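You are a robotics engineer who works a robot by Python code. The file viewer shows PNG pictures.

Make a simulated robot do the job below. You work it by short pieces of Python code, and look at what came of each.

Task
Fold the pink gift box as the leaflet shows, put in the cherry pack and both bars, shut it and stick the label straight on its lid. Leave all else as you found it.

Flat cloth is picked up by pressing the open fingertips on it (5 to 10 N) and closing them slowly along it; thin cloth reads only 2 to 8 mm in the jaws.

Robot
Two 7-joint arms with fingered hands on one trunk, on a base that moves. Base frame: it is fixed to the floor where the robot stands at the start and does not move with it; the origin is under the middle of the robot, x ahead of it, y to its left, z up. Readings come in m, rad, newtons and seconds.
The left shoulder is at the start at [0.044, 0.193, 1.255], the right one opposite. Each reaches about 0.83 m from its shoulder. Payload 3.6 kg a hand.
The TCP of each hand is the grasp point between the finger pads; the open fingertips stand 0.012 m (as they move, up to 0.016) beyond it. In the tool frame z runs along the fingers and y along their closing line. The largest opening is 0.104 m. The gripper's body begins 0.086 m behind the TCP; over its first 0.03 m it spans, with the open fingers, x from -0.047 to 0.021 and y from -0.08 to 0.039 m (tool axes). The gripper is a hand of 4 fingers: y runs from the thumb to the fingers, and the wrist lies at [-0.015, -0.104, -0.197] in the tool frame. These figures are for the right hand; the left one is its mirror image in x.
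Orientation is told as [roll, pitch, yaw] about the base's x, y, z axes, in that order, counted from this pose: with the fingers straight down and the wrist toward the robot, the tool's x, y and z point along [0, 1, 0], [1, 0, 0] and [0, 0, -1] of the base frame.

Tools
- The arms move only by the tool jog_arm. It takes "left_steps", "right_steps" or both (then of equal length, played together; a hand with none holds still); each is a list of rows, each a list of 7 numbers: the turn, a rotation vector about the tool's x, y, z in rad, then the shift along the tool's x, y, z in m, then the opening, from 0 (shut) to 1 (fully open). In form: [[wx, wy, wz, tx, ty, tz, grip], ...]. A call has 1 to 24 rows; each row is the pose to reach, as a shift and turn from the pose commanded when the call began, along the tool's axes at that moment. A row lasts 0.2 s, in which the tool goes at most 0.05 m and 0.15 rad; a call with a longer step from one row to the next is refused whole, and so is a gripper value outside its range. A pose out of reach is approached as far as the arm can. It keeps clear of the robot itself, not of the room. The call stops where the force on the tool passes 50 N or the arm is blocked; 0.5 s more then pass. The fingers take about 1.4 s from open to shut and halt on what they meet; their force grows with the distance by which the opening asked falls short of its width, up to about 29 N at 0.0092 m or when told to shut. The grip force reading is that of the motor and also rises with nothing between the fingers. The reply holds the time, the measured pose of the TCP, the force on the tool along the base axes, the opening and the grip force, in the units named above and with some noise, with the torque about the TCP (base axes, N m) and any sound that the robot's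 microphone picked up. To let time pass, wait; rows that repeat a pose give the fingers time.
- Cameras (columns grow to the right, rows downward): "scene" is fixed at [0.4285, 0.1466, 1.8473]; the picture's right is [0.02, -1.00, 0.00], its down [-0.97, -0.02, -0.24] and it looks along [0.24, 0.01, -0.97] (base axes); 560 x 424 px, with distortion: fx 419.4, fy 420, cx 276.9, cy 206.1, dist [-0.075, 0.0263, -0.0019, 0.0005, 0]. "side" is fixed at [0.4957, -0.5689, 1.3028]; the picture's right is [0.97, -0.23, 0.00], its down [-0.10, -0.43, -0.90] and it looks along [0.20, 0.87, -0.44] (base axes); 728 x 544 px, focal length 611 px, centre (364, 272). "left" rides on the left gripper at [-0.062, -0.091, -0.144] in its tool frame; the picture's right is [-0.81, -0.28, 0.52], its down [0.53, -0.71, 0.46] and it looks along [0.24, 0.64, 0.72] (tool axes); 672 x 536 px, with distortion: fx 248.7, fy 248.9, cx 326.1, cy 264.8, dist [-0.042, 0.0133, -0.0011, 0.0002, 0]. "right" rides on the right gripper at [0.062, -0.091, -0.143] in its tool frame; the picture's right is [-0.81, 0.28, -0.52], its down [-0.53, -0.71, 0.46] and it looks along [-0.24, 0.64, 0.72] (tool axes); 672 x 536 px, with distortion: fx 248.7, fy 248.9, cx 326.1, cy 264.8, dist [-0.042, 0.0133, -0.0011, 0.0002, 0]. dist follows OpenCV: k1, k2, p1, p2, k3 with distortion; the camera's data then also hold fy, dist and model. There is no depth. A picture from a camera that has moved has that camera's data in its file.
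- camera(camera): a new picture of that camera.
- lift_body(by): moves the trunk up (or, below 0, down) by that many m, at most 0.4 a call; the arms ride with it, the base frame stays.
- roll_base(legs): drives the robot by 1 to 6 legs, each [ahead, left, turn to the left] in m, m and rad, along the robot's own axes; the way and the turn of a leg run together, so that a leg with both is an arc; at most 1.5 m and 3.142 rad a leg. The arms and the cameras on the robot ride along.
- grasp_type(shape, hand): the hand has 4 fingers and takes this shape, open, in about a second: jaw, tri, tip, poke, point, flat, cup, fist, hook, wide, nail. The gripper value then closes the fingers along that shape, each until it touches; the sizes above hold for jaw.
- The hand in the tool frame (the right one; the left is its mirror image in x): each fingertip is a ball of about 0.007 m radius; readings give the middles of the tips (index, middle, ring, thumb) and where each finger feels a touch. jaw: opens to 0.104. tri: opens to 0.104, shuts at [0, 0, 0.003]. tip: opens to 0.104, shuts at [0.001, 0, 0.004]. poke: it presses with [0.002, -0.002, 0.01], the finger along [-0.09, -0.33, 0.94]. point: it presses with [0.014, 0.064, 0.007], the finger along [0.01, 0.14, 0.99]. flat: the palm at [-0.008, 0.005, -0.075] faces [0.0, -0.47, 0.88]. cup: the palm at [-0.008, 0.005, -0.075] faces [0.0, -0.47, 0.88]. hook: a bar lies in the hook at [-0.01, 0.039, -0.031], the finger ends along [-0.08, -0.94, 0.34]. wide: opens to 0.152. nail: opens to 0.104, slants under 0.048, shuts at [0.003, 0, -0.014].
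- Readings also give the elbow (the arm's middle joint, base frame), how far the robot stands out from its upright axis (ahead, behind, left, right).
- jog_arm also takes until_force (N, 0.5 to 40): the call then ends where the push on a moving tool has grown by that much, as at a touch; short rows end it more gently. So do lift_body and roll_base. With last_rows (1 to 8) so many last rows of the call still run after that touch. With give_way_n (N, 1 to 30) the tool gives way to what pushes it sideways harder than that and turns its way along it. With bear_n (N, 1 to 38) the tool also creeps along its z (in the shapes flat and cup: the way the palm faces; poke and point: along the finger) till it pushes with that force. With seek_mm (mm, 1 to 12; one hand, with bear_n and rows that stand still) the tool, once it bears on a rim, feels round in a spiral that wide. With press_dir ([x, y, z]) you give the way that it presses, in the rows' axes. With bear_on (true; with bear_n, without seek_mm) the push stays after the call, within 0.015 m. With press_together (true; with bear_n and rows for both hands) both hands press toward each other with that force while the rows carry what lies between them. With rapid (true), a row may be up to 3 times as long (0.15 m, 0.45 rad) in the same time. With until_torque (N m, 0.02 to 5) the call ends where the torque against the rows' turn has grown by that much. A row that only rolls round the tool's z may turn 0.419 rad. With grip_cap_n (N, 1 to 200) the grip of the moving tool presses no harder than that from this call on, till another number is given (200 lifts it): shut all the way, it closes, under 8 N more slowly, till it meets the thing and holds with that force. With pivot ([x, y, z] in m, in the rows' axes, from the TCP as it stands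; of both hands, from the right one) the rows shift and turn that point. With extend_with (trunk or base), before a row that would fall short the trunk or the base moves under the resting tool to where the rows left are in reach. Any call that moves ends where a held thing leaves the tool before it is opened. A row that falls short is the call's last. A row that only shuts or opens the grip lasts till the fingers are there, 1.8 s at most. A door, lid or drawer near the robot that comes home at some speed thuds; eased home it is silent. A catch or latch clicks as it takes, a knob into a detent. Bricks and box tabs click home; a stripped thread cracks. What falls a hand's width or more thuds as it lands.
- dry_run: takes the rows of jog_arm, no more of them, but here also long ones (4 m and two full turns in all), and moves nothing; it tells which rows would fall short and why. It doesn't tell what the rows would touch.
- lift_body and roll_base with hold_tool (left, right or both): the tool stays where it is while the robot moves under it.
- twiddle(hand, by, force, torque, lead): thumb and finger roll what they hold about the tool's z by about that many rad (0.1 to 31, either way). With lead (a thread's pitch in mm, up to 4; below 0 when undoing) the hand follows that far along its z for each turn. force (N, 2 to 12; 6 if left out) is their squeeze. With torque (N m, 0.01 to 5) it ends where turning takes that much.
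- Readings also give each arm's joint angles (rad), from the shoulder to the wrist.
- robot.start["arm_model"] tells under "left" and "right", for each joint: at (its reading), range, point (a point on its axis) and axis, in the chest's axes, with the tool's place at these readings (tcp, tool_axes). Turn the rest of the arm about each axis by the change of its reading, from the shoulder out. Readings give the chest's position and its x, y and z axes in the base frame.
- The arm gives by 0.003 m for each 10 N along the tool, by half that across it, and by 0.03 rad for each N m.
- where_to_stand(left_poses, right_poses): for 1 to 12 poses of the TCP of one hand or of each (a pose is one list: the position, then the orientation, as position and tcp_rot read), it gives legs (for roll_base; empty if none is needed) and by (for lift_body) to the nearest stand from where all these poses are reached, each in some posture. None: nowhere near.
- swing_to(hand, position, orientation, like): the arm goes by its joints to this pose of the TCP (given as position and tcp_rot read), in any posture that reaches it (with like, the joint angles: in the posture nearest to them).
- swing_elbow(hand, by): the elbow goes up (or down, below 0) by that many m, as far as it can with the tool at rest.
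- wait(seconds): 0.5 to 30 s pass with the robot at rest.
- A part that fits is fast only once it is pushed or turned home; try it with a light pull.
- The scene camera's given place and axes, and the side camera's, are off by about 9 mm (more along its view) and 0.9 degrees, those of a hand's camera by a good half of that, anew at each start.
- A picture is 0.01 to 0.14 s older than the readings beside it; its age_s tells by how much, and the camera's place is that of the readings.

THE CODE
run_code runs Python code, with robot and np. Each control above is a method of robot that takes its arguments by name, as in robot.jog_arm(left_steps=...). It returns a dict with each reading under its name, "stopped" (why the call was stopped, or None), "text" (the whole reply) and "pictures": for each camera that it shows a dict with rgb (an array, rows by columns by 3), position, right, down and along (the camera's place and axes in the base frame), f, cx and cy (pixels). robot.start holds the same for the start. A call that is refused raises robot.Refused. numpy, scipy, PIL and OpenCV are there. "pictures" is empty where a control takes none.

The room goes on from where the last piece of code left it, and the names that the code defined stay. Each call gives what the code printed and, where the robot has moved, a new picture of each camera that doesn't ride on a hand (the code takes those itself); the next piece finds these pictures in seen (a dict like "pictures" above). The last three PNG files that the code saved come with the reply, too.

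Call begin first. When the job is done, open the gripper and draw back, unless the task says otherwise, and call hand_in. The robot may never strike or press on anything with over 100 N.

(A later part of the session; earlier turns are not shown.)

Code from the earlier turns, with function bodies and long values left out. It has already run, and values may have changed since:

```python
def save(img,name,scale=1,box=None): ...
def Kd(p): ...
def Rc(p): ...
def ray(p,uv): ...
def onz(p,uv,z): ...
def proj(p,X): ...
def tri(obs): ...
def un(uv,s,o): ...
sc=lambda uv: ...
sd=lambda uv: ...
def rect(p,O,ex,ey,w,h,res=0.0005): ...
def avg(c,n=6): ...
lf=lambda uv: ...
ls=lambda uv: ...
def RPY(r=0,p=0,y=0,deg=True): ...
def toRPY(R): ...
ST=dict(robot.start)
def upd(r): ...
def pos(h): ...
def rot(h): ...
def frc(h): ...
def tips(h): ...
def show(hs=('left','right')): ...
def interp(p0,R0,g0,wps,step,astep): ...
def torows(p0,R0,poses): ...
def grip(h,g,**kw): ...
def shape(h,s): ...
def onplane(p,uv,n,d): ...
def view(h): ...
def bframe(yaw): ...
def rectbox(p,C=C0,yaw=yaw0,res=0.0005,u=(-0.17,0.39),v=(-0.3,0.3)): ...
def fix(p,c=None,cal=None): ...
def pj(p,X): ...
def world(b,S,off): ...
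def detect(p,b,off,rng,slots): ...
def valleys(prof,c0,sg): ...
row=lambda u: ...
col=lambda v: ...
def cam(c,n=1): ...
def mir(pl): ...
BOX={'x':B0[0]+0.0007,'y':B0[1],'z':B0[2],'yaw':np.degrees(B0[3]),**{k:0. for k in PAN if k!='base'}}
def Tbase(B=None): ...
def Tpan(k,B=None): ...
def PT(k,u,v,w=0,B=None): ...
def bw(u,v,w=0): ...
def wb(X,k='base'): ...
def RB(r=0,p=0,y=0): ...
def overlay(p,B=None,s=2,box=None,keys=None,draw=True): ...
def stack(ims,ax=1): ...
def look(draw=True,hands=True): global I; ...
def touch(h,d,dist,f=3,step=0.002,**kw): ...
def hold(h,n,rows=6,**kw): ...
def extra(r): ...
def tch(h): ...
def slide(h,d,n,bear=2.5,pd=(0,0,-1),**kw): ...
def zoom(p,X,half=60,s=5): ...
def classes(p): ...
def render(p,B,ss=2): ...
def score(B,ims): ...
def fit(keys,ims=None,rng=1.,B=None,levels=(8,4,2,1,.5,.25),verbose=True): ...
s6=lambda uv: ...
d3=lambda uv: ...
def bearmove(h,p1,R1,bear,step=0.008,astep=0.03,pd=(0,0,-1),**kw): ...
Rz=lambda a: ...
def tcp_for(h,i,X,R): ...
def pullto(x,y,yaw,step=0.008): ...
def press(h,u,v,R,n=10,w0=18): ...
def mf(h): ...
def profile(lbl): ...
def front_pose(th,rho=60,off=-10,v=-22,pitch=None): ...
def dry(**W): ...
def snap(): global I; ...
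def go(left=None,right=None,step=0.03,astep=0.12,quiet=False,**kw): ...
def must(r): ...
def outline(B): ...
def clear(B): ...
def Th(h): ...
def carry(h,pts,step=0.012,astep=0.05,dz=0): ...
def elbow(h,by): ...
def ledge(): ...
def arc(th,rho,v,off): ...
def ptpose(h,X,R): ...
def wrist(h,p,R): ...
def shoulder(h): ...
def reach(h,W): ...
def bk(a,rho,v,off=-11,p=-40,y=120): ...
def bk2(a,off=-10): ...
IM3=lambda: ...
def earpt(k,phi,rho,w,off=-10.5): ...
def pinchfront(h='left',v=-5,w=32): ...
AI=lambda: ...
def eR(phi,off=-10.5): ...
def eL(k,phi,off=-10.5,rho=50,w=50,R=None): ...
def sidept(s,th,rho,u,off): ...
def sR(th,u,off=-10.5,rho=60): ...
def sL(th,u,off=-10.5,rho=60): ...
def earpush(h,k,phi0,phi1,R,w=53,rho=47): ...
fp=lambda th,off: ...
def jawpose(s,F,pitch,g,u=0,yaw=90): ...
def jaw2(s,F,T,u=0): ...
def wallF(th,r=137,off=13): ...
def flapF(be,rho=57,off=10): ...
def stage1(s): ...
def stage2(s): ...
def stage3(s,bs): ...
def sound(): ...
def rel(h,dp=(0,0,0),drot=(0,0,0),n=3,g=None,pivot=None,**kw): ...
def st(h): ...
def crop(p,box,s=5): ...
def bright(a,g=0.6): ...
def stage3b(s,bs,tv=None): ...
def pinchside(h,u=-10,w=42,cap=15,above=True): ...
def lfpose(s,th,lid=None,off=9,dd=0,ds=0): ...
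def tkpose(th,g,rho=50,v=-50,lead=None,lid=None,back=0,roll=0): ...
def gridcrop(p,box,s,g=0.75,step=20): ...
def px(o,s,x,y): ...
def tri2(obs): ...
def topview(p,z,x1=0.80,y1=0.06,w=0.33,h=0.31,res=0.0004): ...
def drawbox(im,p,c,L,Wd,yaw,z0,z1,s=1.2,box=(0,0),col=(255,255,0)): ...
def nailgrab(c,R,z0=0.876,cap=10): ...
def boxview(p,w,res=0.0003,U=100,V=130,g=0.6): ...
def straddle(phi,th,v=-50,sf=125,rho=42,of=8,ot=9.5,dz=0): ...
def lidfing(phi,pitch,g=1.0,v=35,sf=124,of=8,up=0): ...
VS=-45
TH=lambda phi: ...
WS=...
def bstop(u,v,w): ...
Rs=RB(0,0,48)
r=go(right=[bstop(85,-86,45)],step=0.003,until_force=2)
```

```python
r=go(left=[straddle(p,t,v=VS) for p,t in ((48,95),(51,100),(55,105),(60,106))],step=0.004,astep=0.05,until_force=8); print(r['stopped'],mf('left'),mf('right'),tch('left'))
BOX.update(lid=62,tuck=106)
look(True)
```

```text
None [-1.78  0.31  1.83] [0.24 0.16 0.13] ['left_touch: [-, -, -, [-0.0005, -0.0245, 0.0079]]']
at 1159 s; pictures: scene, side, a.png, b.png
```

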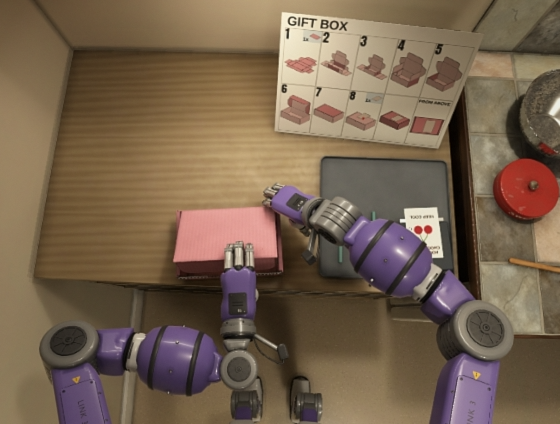

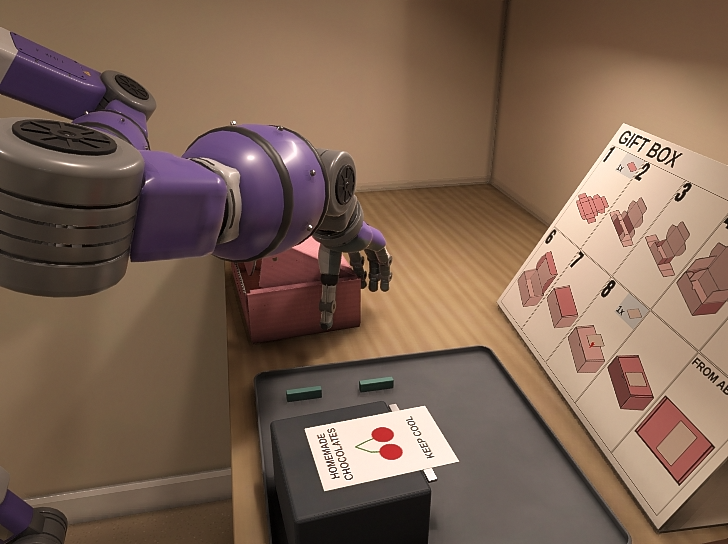

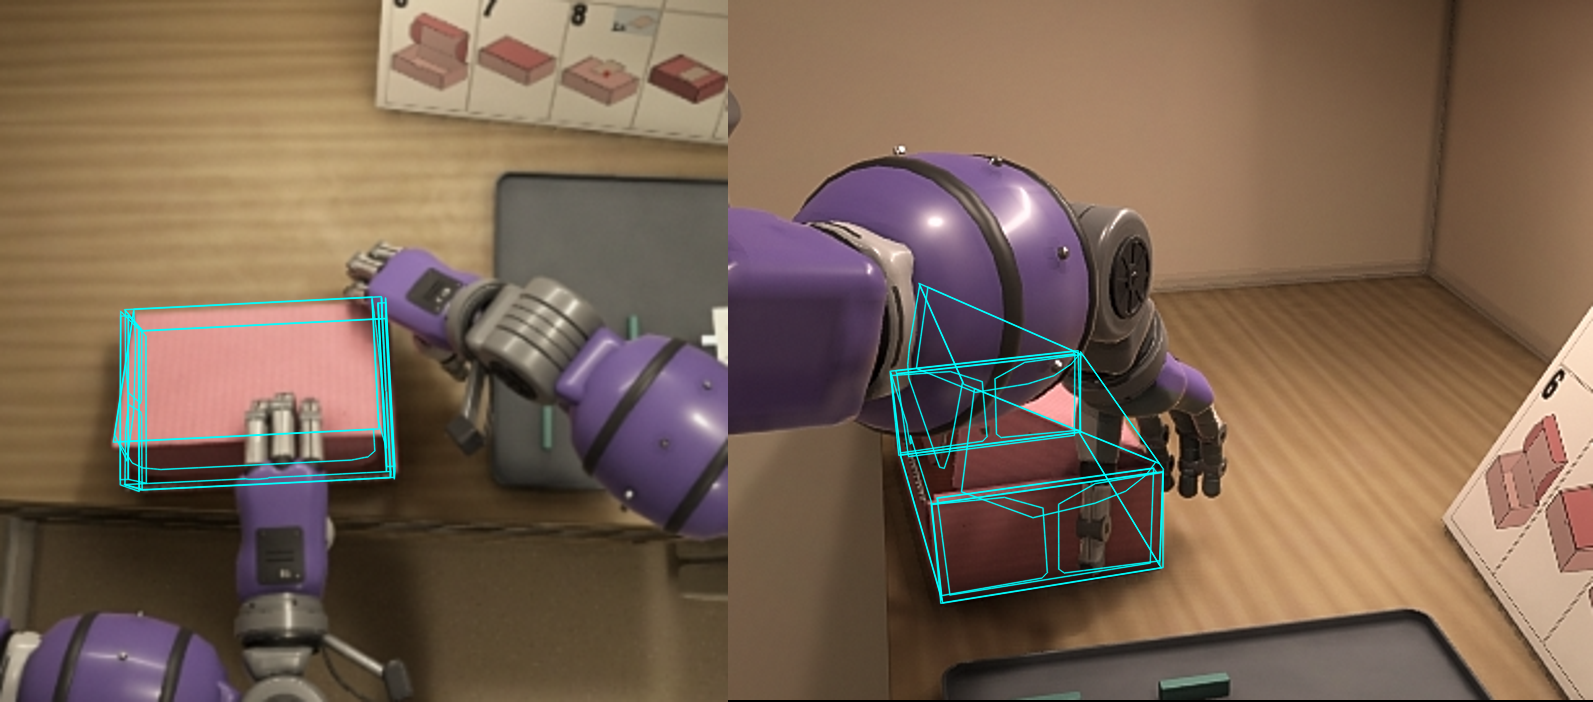

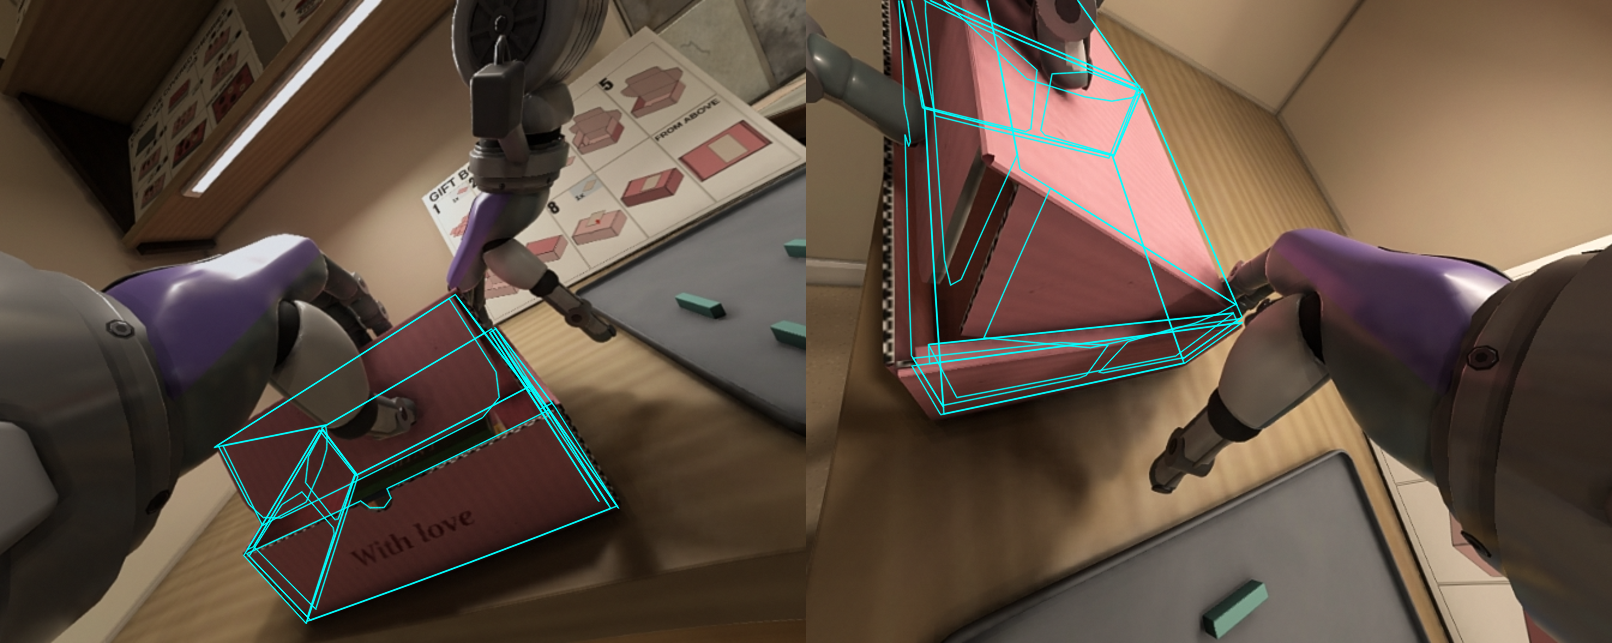

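```python
r=go(left=[straddle(p,t,v=VS) for p,t in ((63,106),(66,105),(69,104))],step=0.003,astep=0.05,until_force=5); print(r['stopped'],mf('left'),mf('right'),tch('left'),wb(tips('left')).round(1))
BOX.update(lid=71,tuck=104)
look(False)
```

```text
None [-1.46 -0.05  1.54] [2.55 0.51 1.1 ] ['left_touch: [[-0.0056, 0.0202, 0.0056], -, [0.0275, 0.0192, 0.0019], [0.0001, -0.0233, 0.0078]]'] [[-37.9 -51.5 121. ]
 [-37.1 -34.  122.3]
 [-40.5 -18.2 122.3]
 [-72.7 -46.2  81.8]]
at 1162 s; pictures: scene, side, a.png, b.png
```

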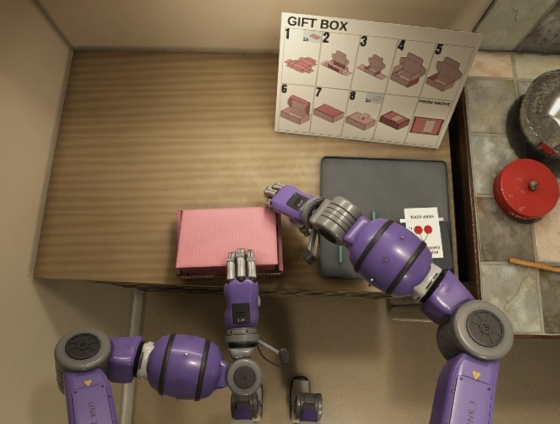

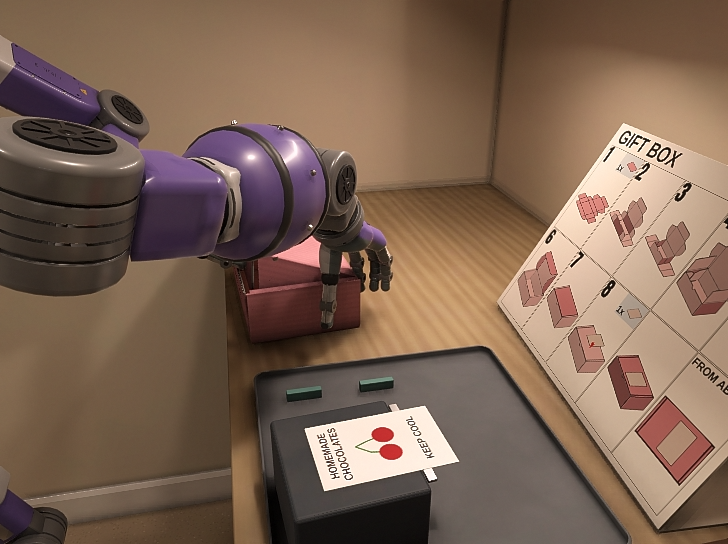

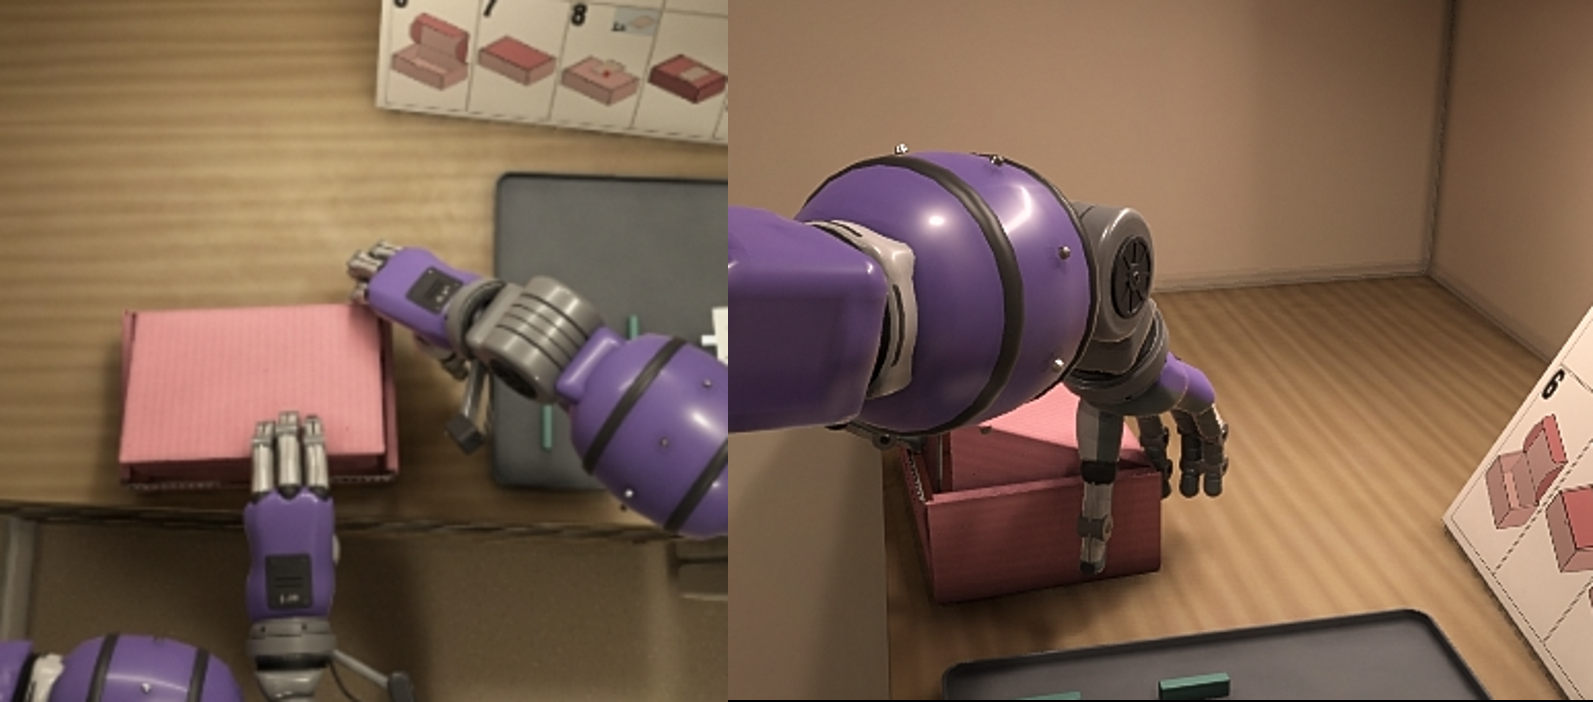

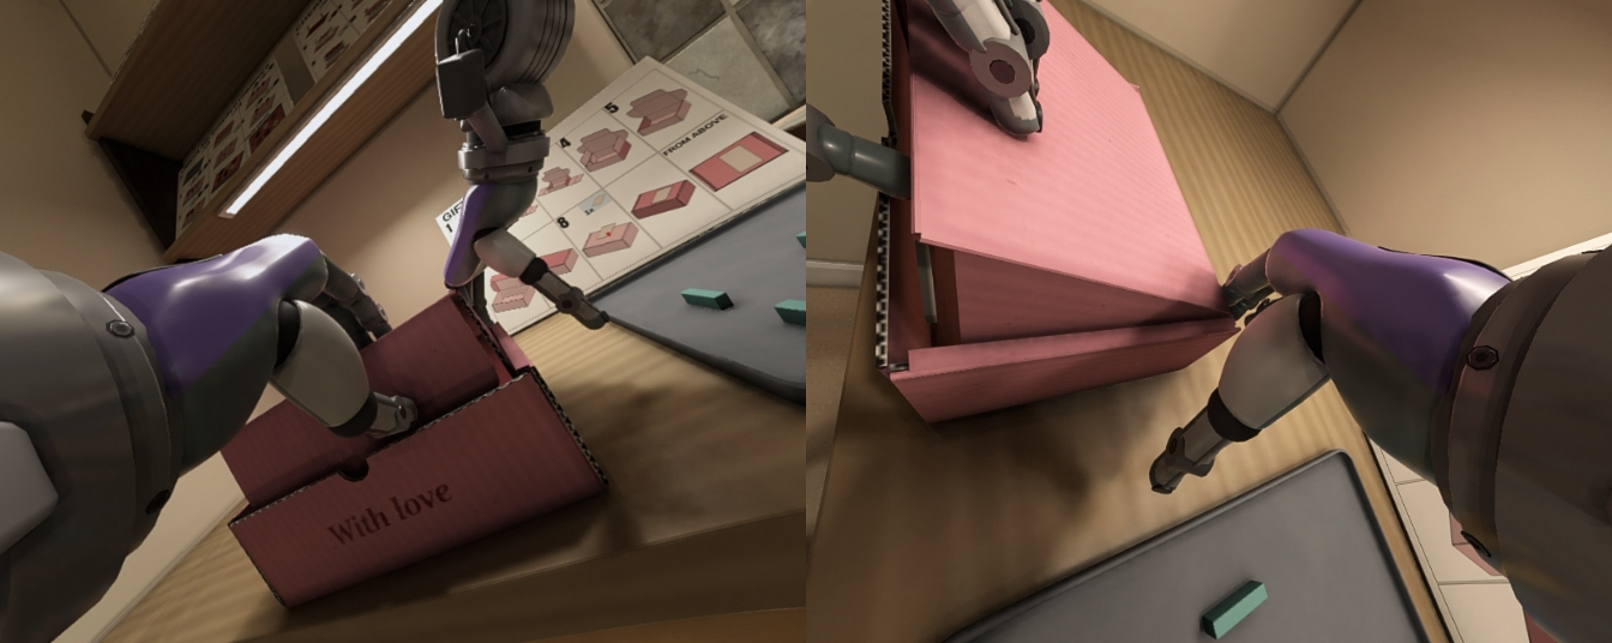

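```python
def ft(F,T,v=VS):
    Fp=np.array([F[0],v,F[1]]); Tp=np.array([T[0],v,T[1]])
    D=np.hypot(Fp[0]-Tp[0],Fp[2]-Tp[2]); pit=np.degrees(np.arctan2(Tp[2]-Fp[2],Fp[0]-Tp[0])); R=RB(0,pit,0)
    return (bw(*((Fp+Tp)/2))-R@np.array([0,0,0.0035]),R,float(np.clip((D-15)/104,0,1)))
def lidF(phi,sf=125,of=8): 
    B=dict(BOX,lid=phi+90-BOX['back']); X=wb(PT('lid',147+sf,0,-1.35-of,B)); return (X[0],X[2])
print(lidF(69),lidF(90))
r=go(left=[ft(lidF(69.3),(-80,85)),ft(lidF(69.6),(-92,88)),ft(lidF(70),(-102,90))],step=0.004,astep=0.06,until_force=6); print(r['stopped'],mf('left'),tch('left'),wb(tips('left')).round(1).tolist())
W=[ft(lidF(p),(lidF(p)[0]-63,lidF(p)[1]-29)) for p in (74,78,82,86)]
r=go(left=W,step=0.004,astep=0.06,until_force=8); print(r['stopped'],mf('left'),tch('left'),wb(tips('left')).round(1).tolist())
BOX.update(lid=88,tuck=92)
look(False)
```

```text
(np.float64(-37.26502805902787), np.float64(123.96684649885903)) (np.float64(-48.45233674071747), np.float64(79.70553037239402))
None [0.38 0.13 0.35] ['left_touch: [-, [0.0104, 0.0304, 0.0079], -, -]'] [[-39.0, -48.9, 121.8], [-38.4, -31.9, 121.2], [-38.2, -15.2, 125.2], [-101.4, -42.6, 91.3]]
None [-0.06 -0.34  1.77] ['left_touch: [-, [0.0112, 0.0333, 0.0119], -, -]'] [[-48.8, -52.6, 87.2], [-48.4, -35.3, 87.8], [-48.6, -19.6, 90.8], [-111.3, -46.5, 60.6]]
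at 1168 s; pictures: scene, side, a.png, b.png
```

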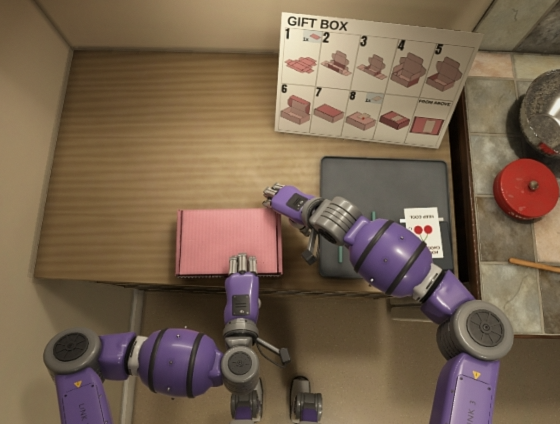

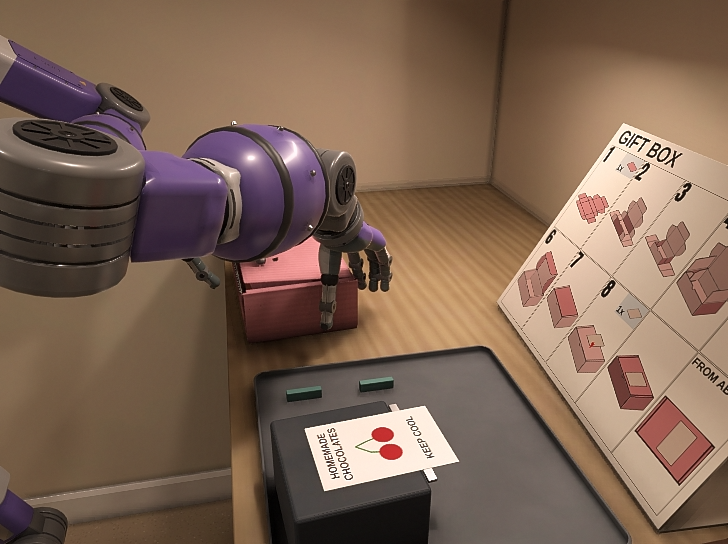

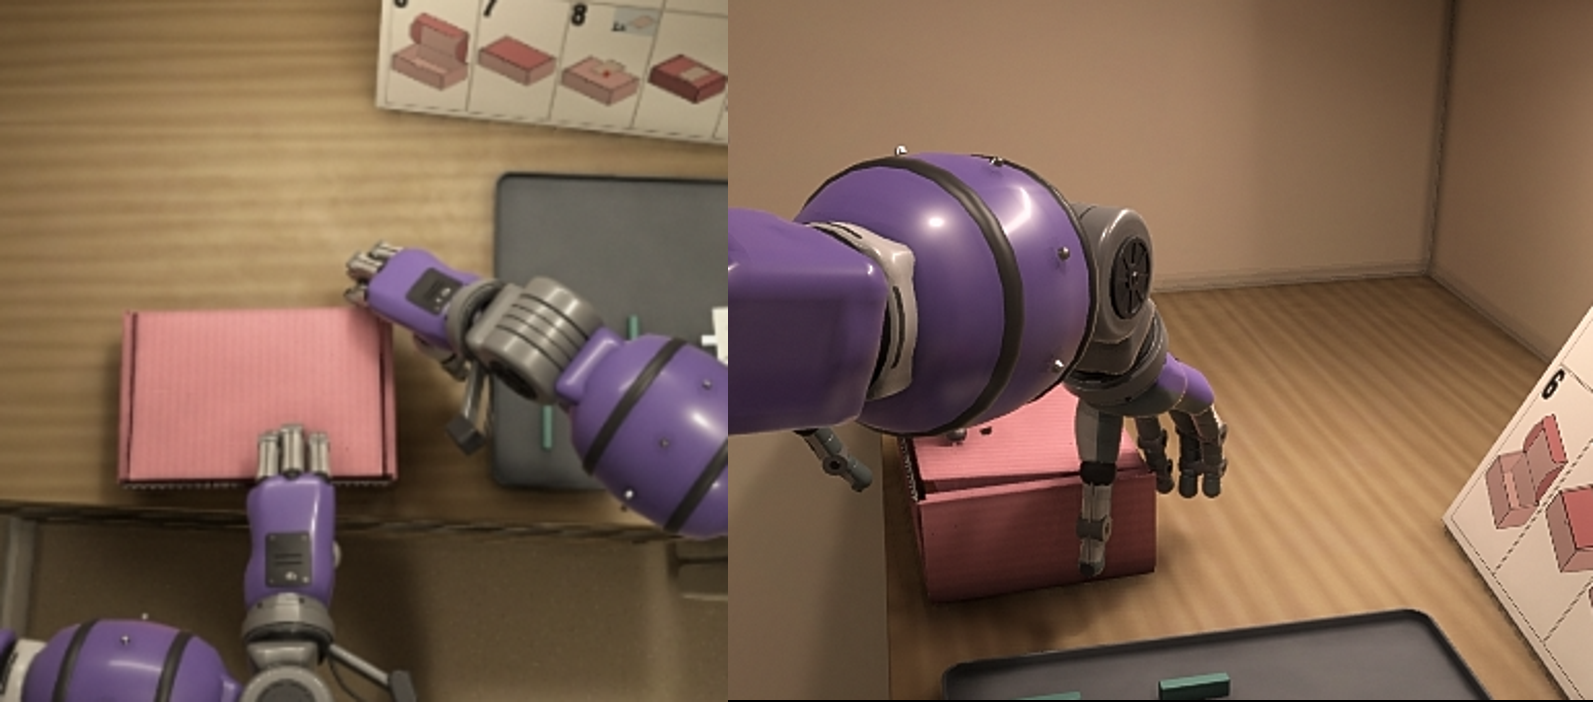

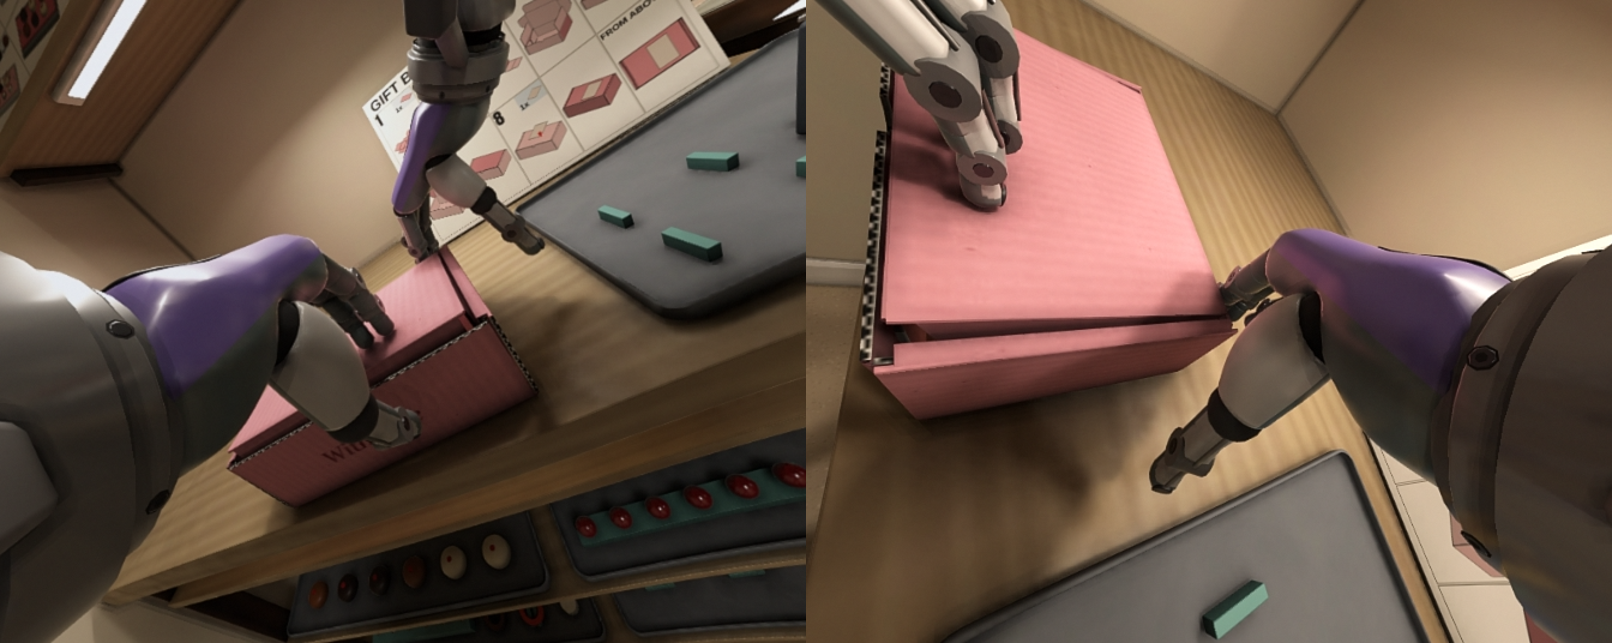

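```python
for i in range(6):
    r=rel('left',[0,0,-0.0025],n=2); f=mf('left'); print(f,wb(tips('left'))[1].round(1),tch('left'))
    if f[2]>7: break
upd(robot.wait(seconds=2)); print(extra(ST))
r=go(left=[(pos('left')+[0,0,0.012],None)],step=0.002,quiet=True); print(extra(r),mf('left'),tch('left'))
r=go(left=[(pos('left')+[0,0,0.03],None)],step=0.01); upd(robot.wait(seconds=2))
look(False)
```

```text
[-0.64 -0.49  0.81] [-49.8 -35.7  85.2] []
[-0.84 -0.29  1.08] [-48.2 -36.1  82.9] ['left_touch: [-, [0.0098, 0.0326, 0.0119], -, -]']
[ 0.1  -0.67  0.93] [-48.  -37.6  79.1] ['left_touch: [-, [0.0098, 0.0338, 0.0123], -, -]']
[ 0.04 -0.24  1.96] [-47.7 -36.1  77.8] ['left_touch: [-, [0.0101, 0.0339, 0.0114], -, -]']
[ 0.2  -1.07  2.91] [-46.7 -37.   76.3] ['left_touch: [-, [0.0106, 0.0341, 0.0127], -, -]']
[-0.97 -0.07  6.19] [-46.9 -37.2  76.4] ['left_touch: [-, [0.0102, 0.0336, 0.0115], -, -]']
[]
[] [ 0.01 -0.11  0.27] []
at 1184 s; pictures: scene, side, a.png, b.png
```

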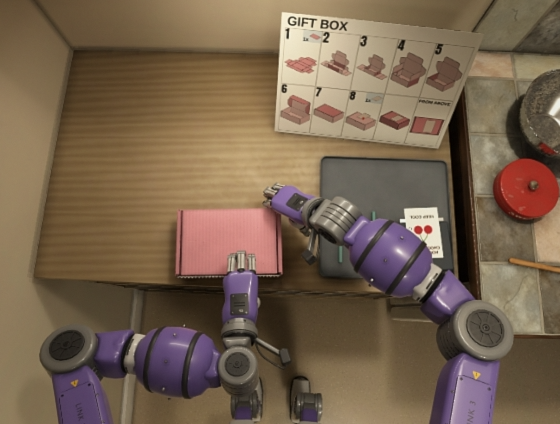

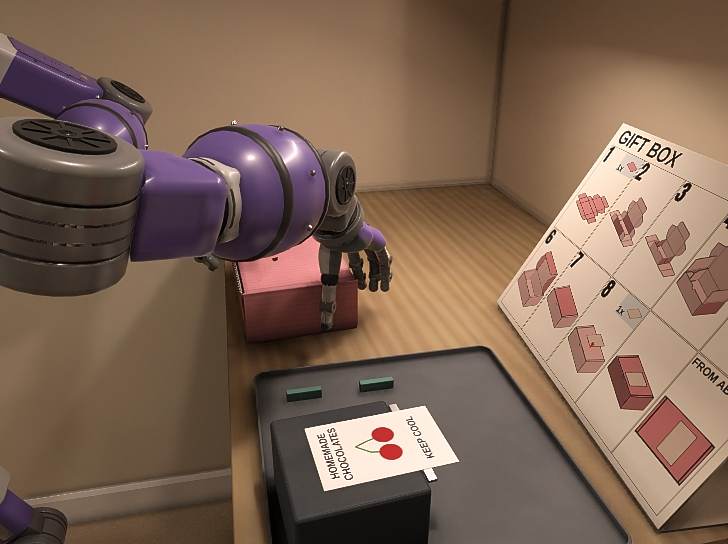

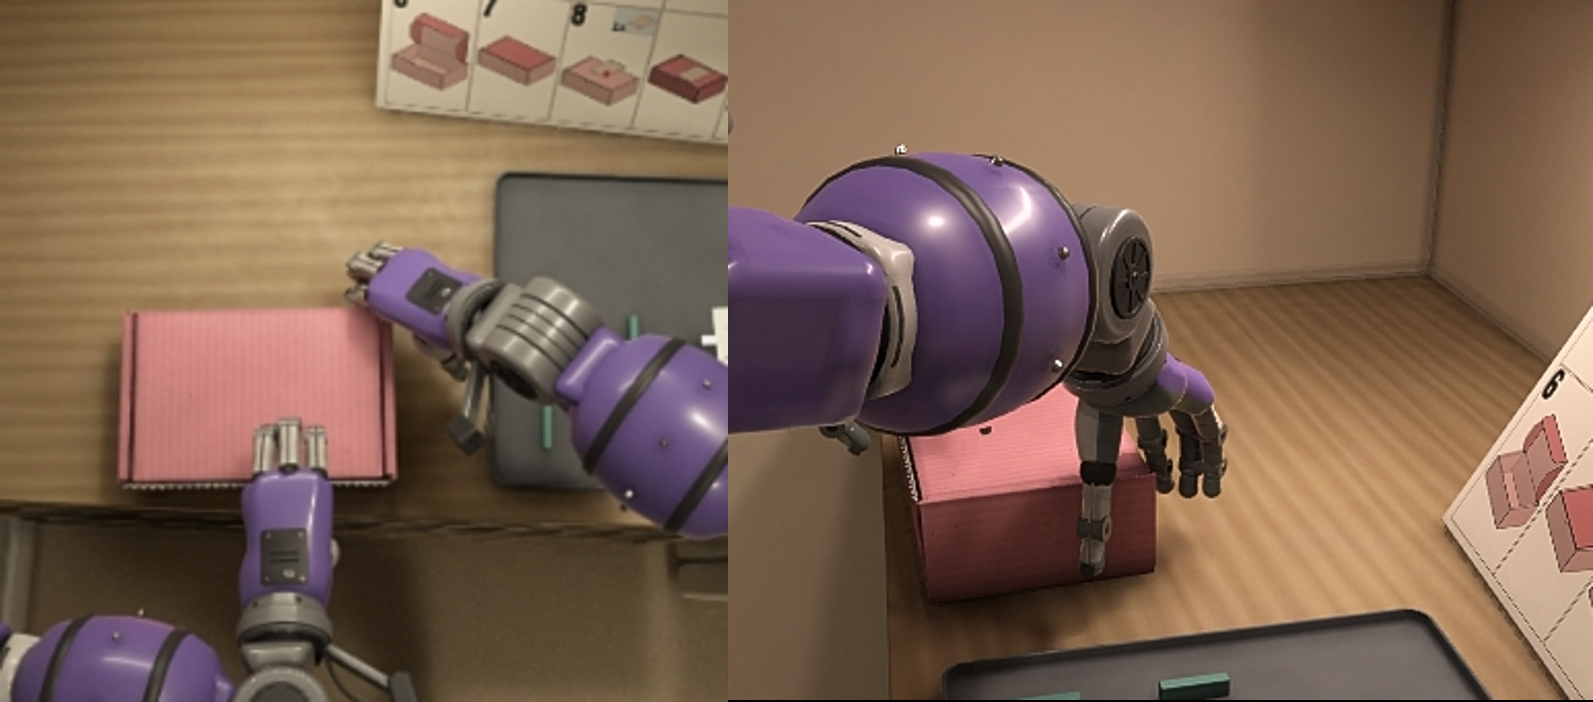

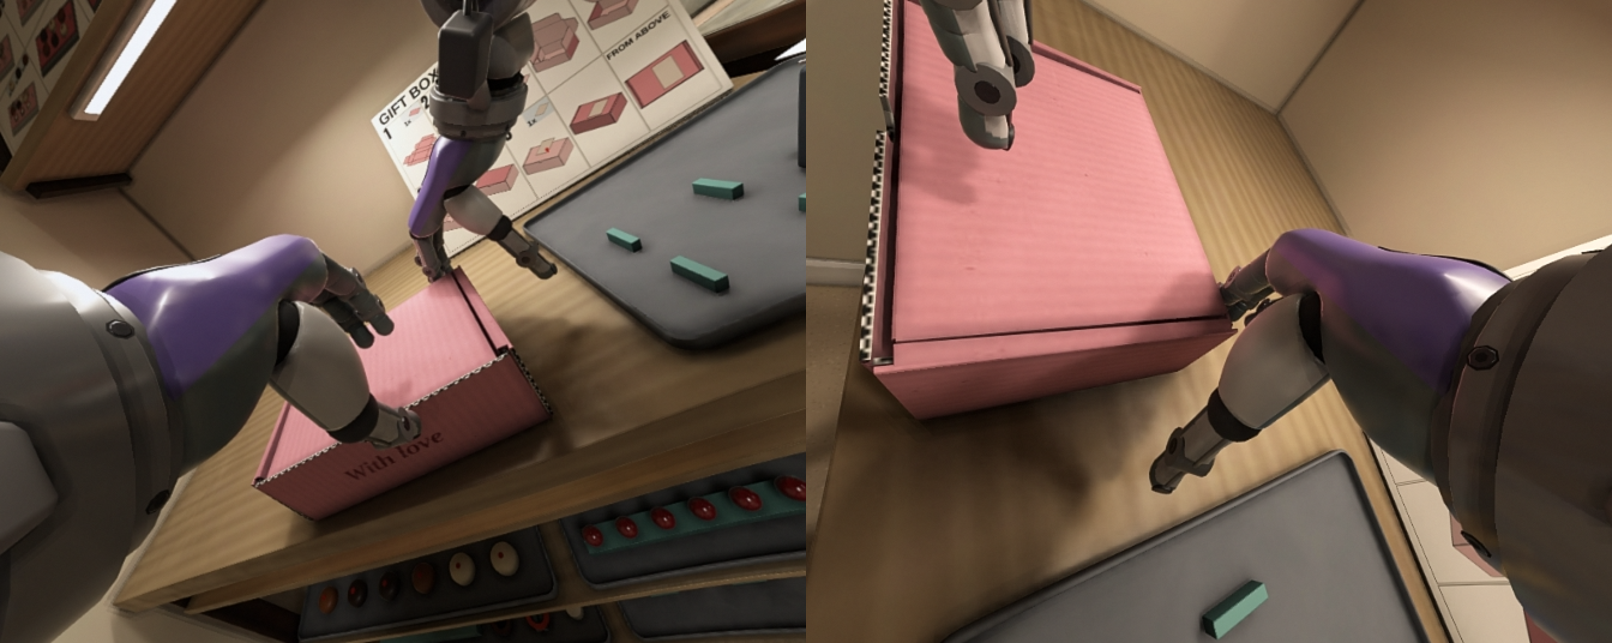

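```python
must(go(left=[ft((-42,100),(-105,71),v=-78),ft((-39,89),(-102,60),v=-78)],step=0.012,until_force=3))
e=Rz(BOX['yaw'])[:,0]
r=touch('left',e,0.024,4,0.001,quiet=True); print(r['stopped'],wb(tips('left'))[3].round(1),mf('left'),mf('right'),tch('left'),tch('right'))
look(False)
```

```text
None [-80.  -79.7  59.8] [-4.45 -0.67  0.06] [4.2  1.06 0.2 ] ['left_touch: [-, -, -, [0.0004, -0.0313, 0.0052]]'] ['right_touch: [[0.0123, 0.043, -0.0208], -, -, -]']
at 1192 s; pictures: scene, side, a.png, b.png
```

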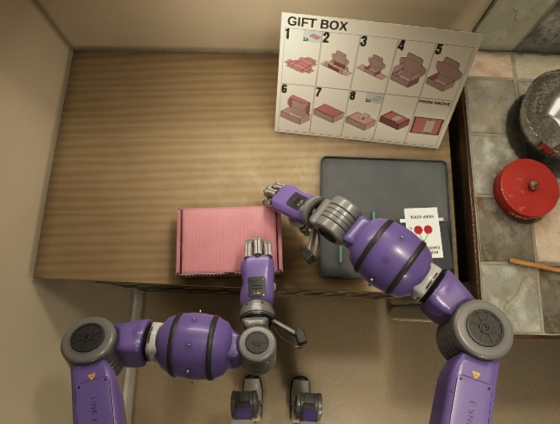

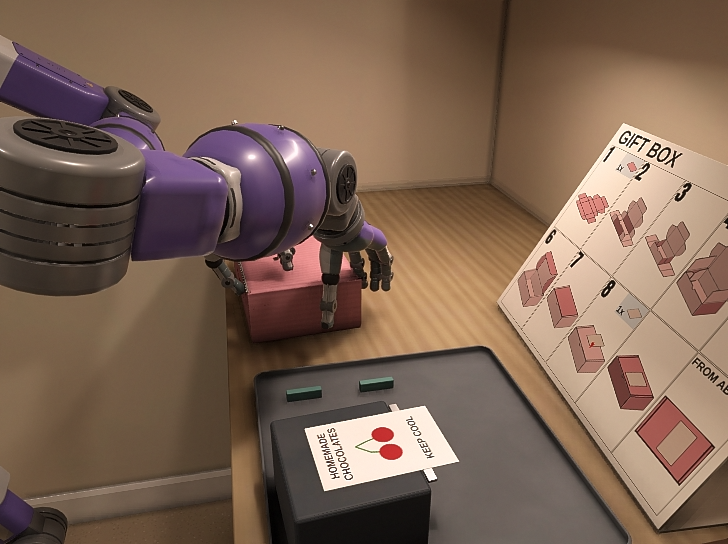

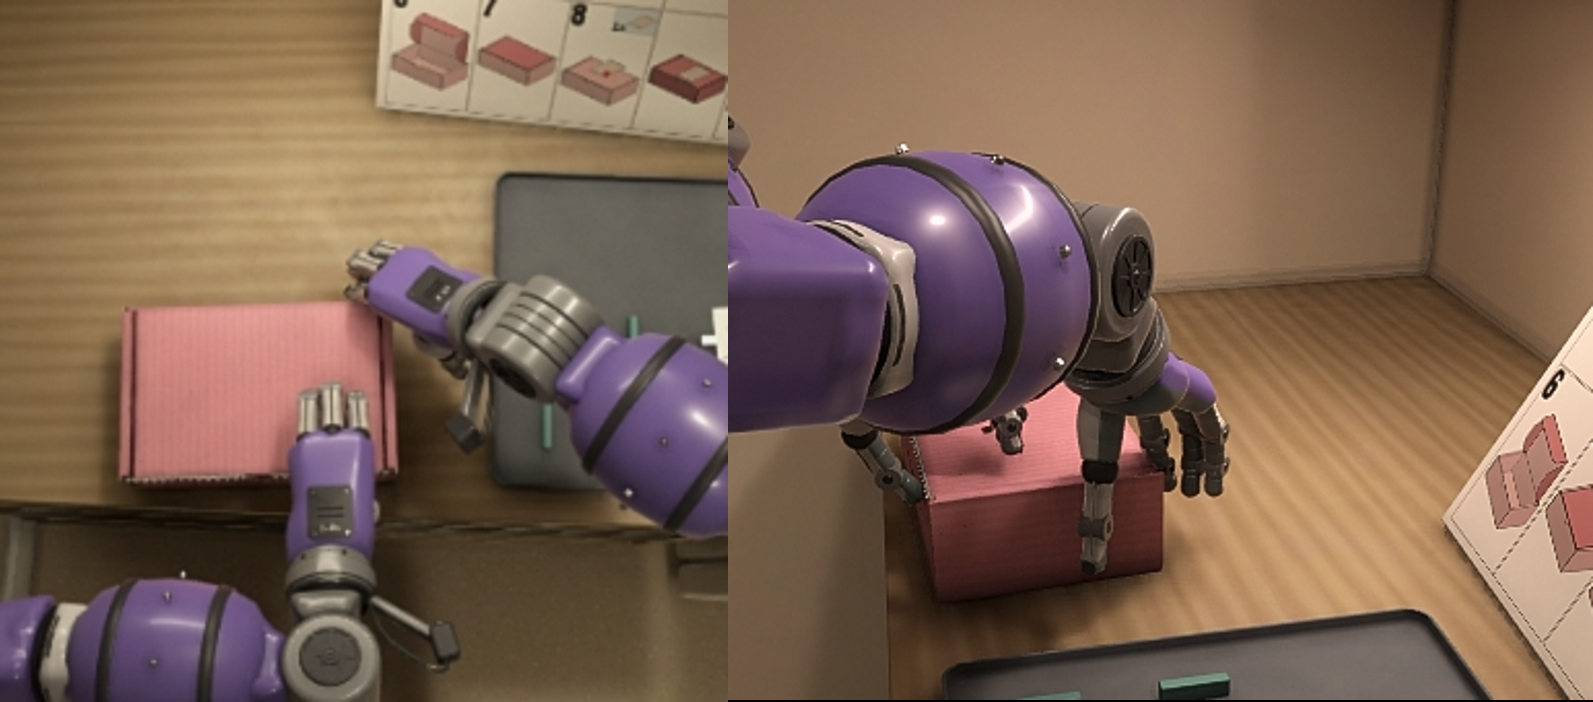

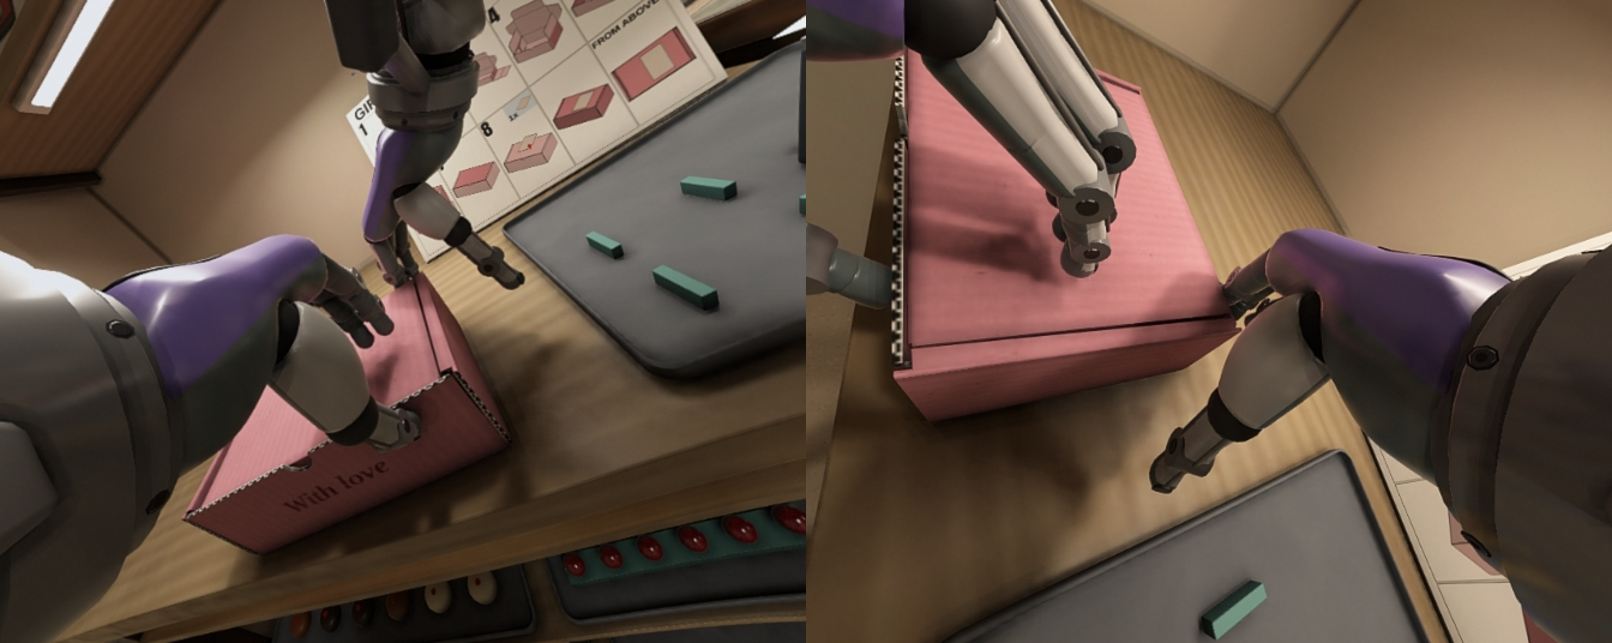

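```python
r=go(left=[(pos('left')-e*0.012,None)],step=0.003,quiet=True)
r=go(right=[(pos('right')+e*0.012,None)],step=0.004,quiet=True)
must(go(right=[(pos('right')+[0.005,-0.03,0.03],None),(np.array([0.60,0.0,1.05]),RPY(0,-5,50))],step=0.02))
must(go(left=[(pos('left')+[0,0,0.06],None),(np.array([0.52,0.42,1.04]),RPY(0,-5,-45),0.6)],step=0.02)); print(ledge())
BOX.update(lid=91,tuck=90,front=89.5,back=89.5,lfL=89,lfR=89,yaw=3.3)
snap(); fit(['x','y','yaw'],AI(),levels=(2,1,.5,.25))
look(True)
save(stack([bright(crop(I['scene'],(160,190,300,295),6),0.8),bright(crop(I['side'],(215,205,385,355),4.2),0.8)]),'c.png')
```

```text
!! left side near wall [0.604, 0.26, 0.563, 0.503] [0.1833, 0.6408, 1.2404]
0.705
{'x': 0.5727, 'y': 0.2638, 'yaw': 1.9}
at 1201 s; pictures: scene, side, a.png, b.png, c.png
```

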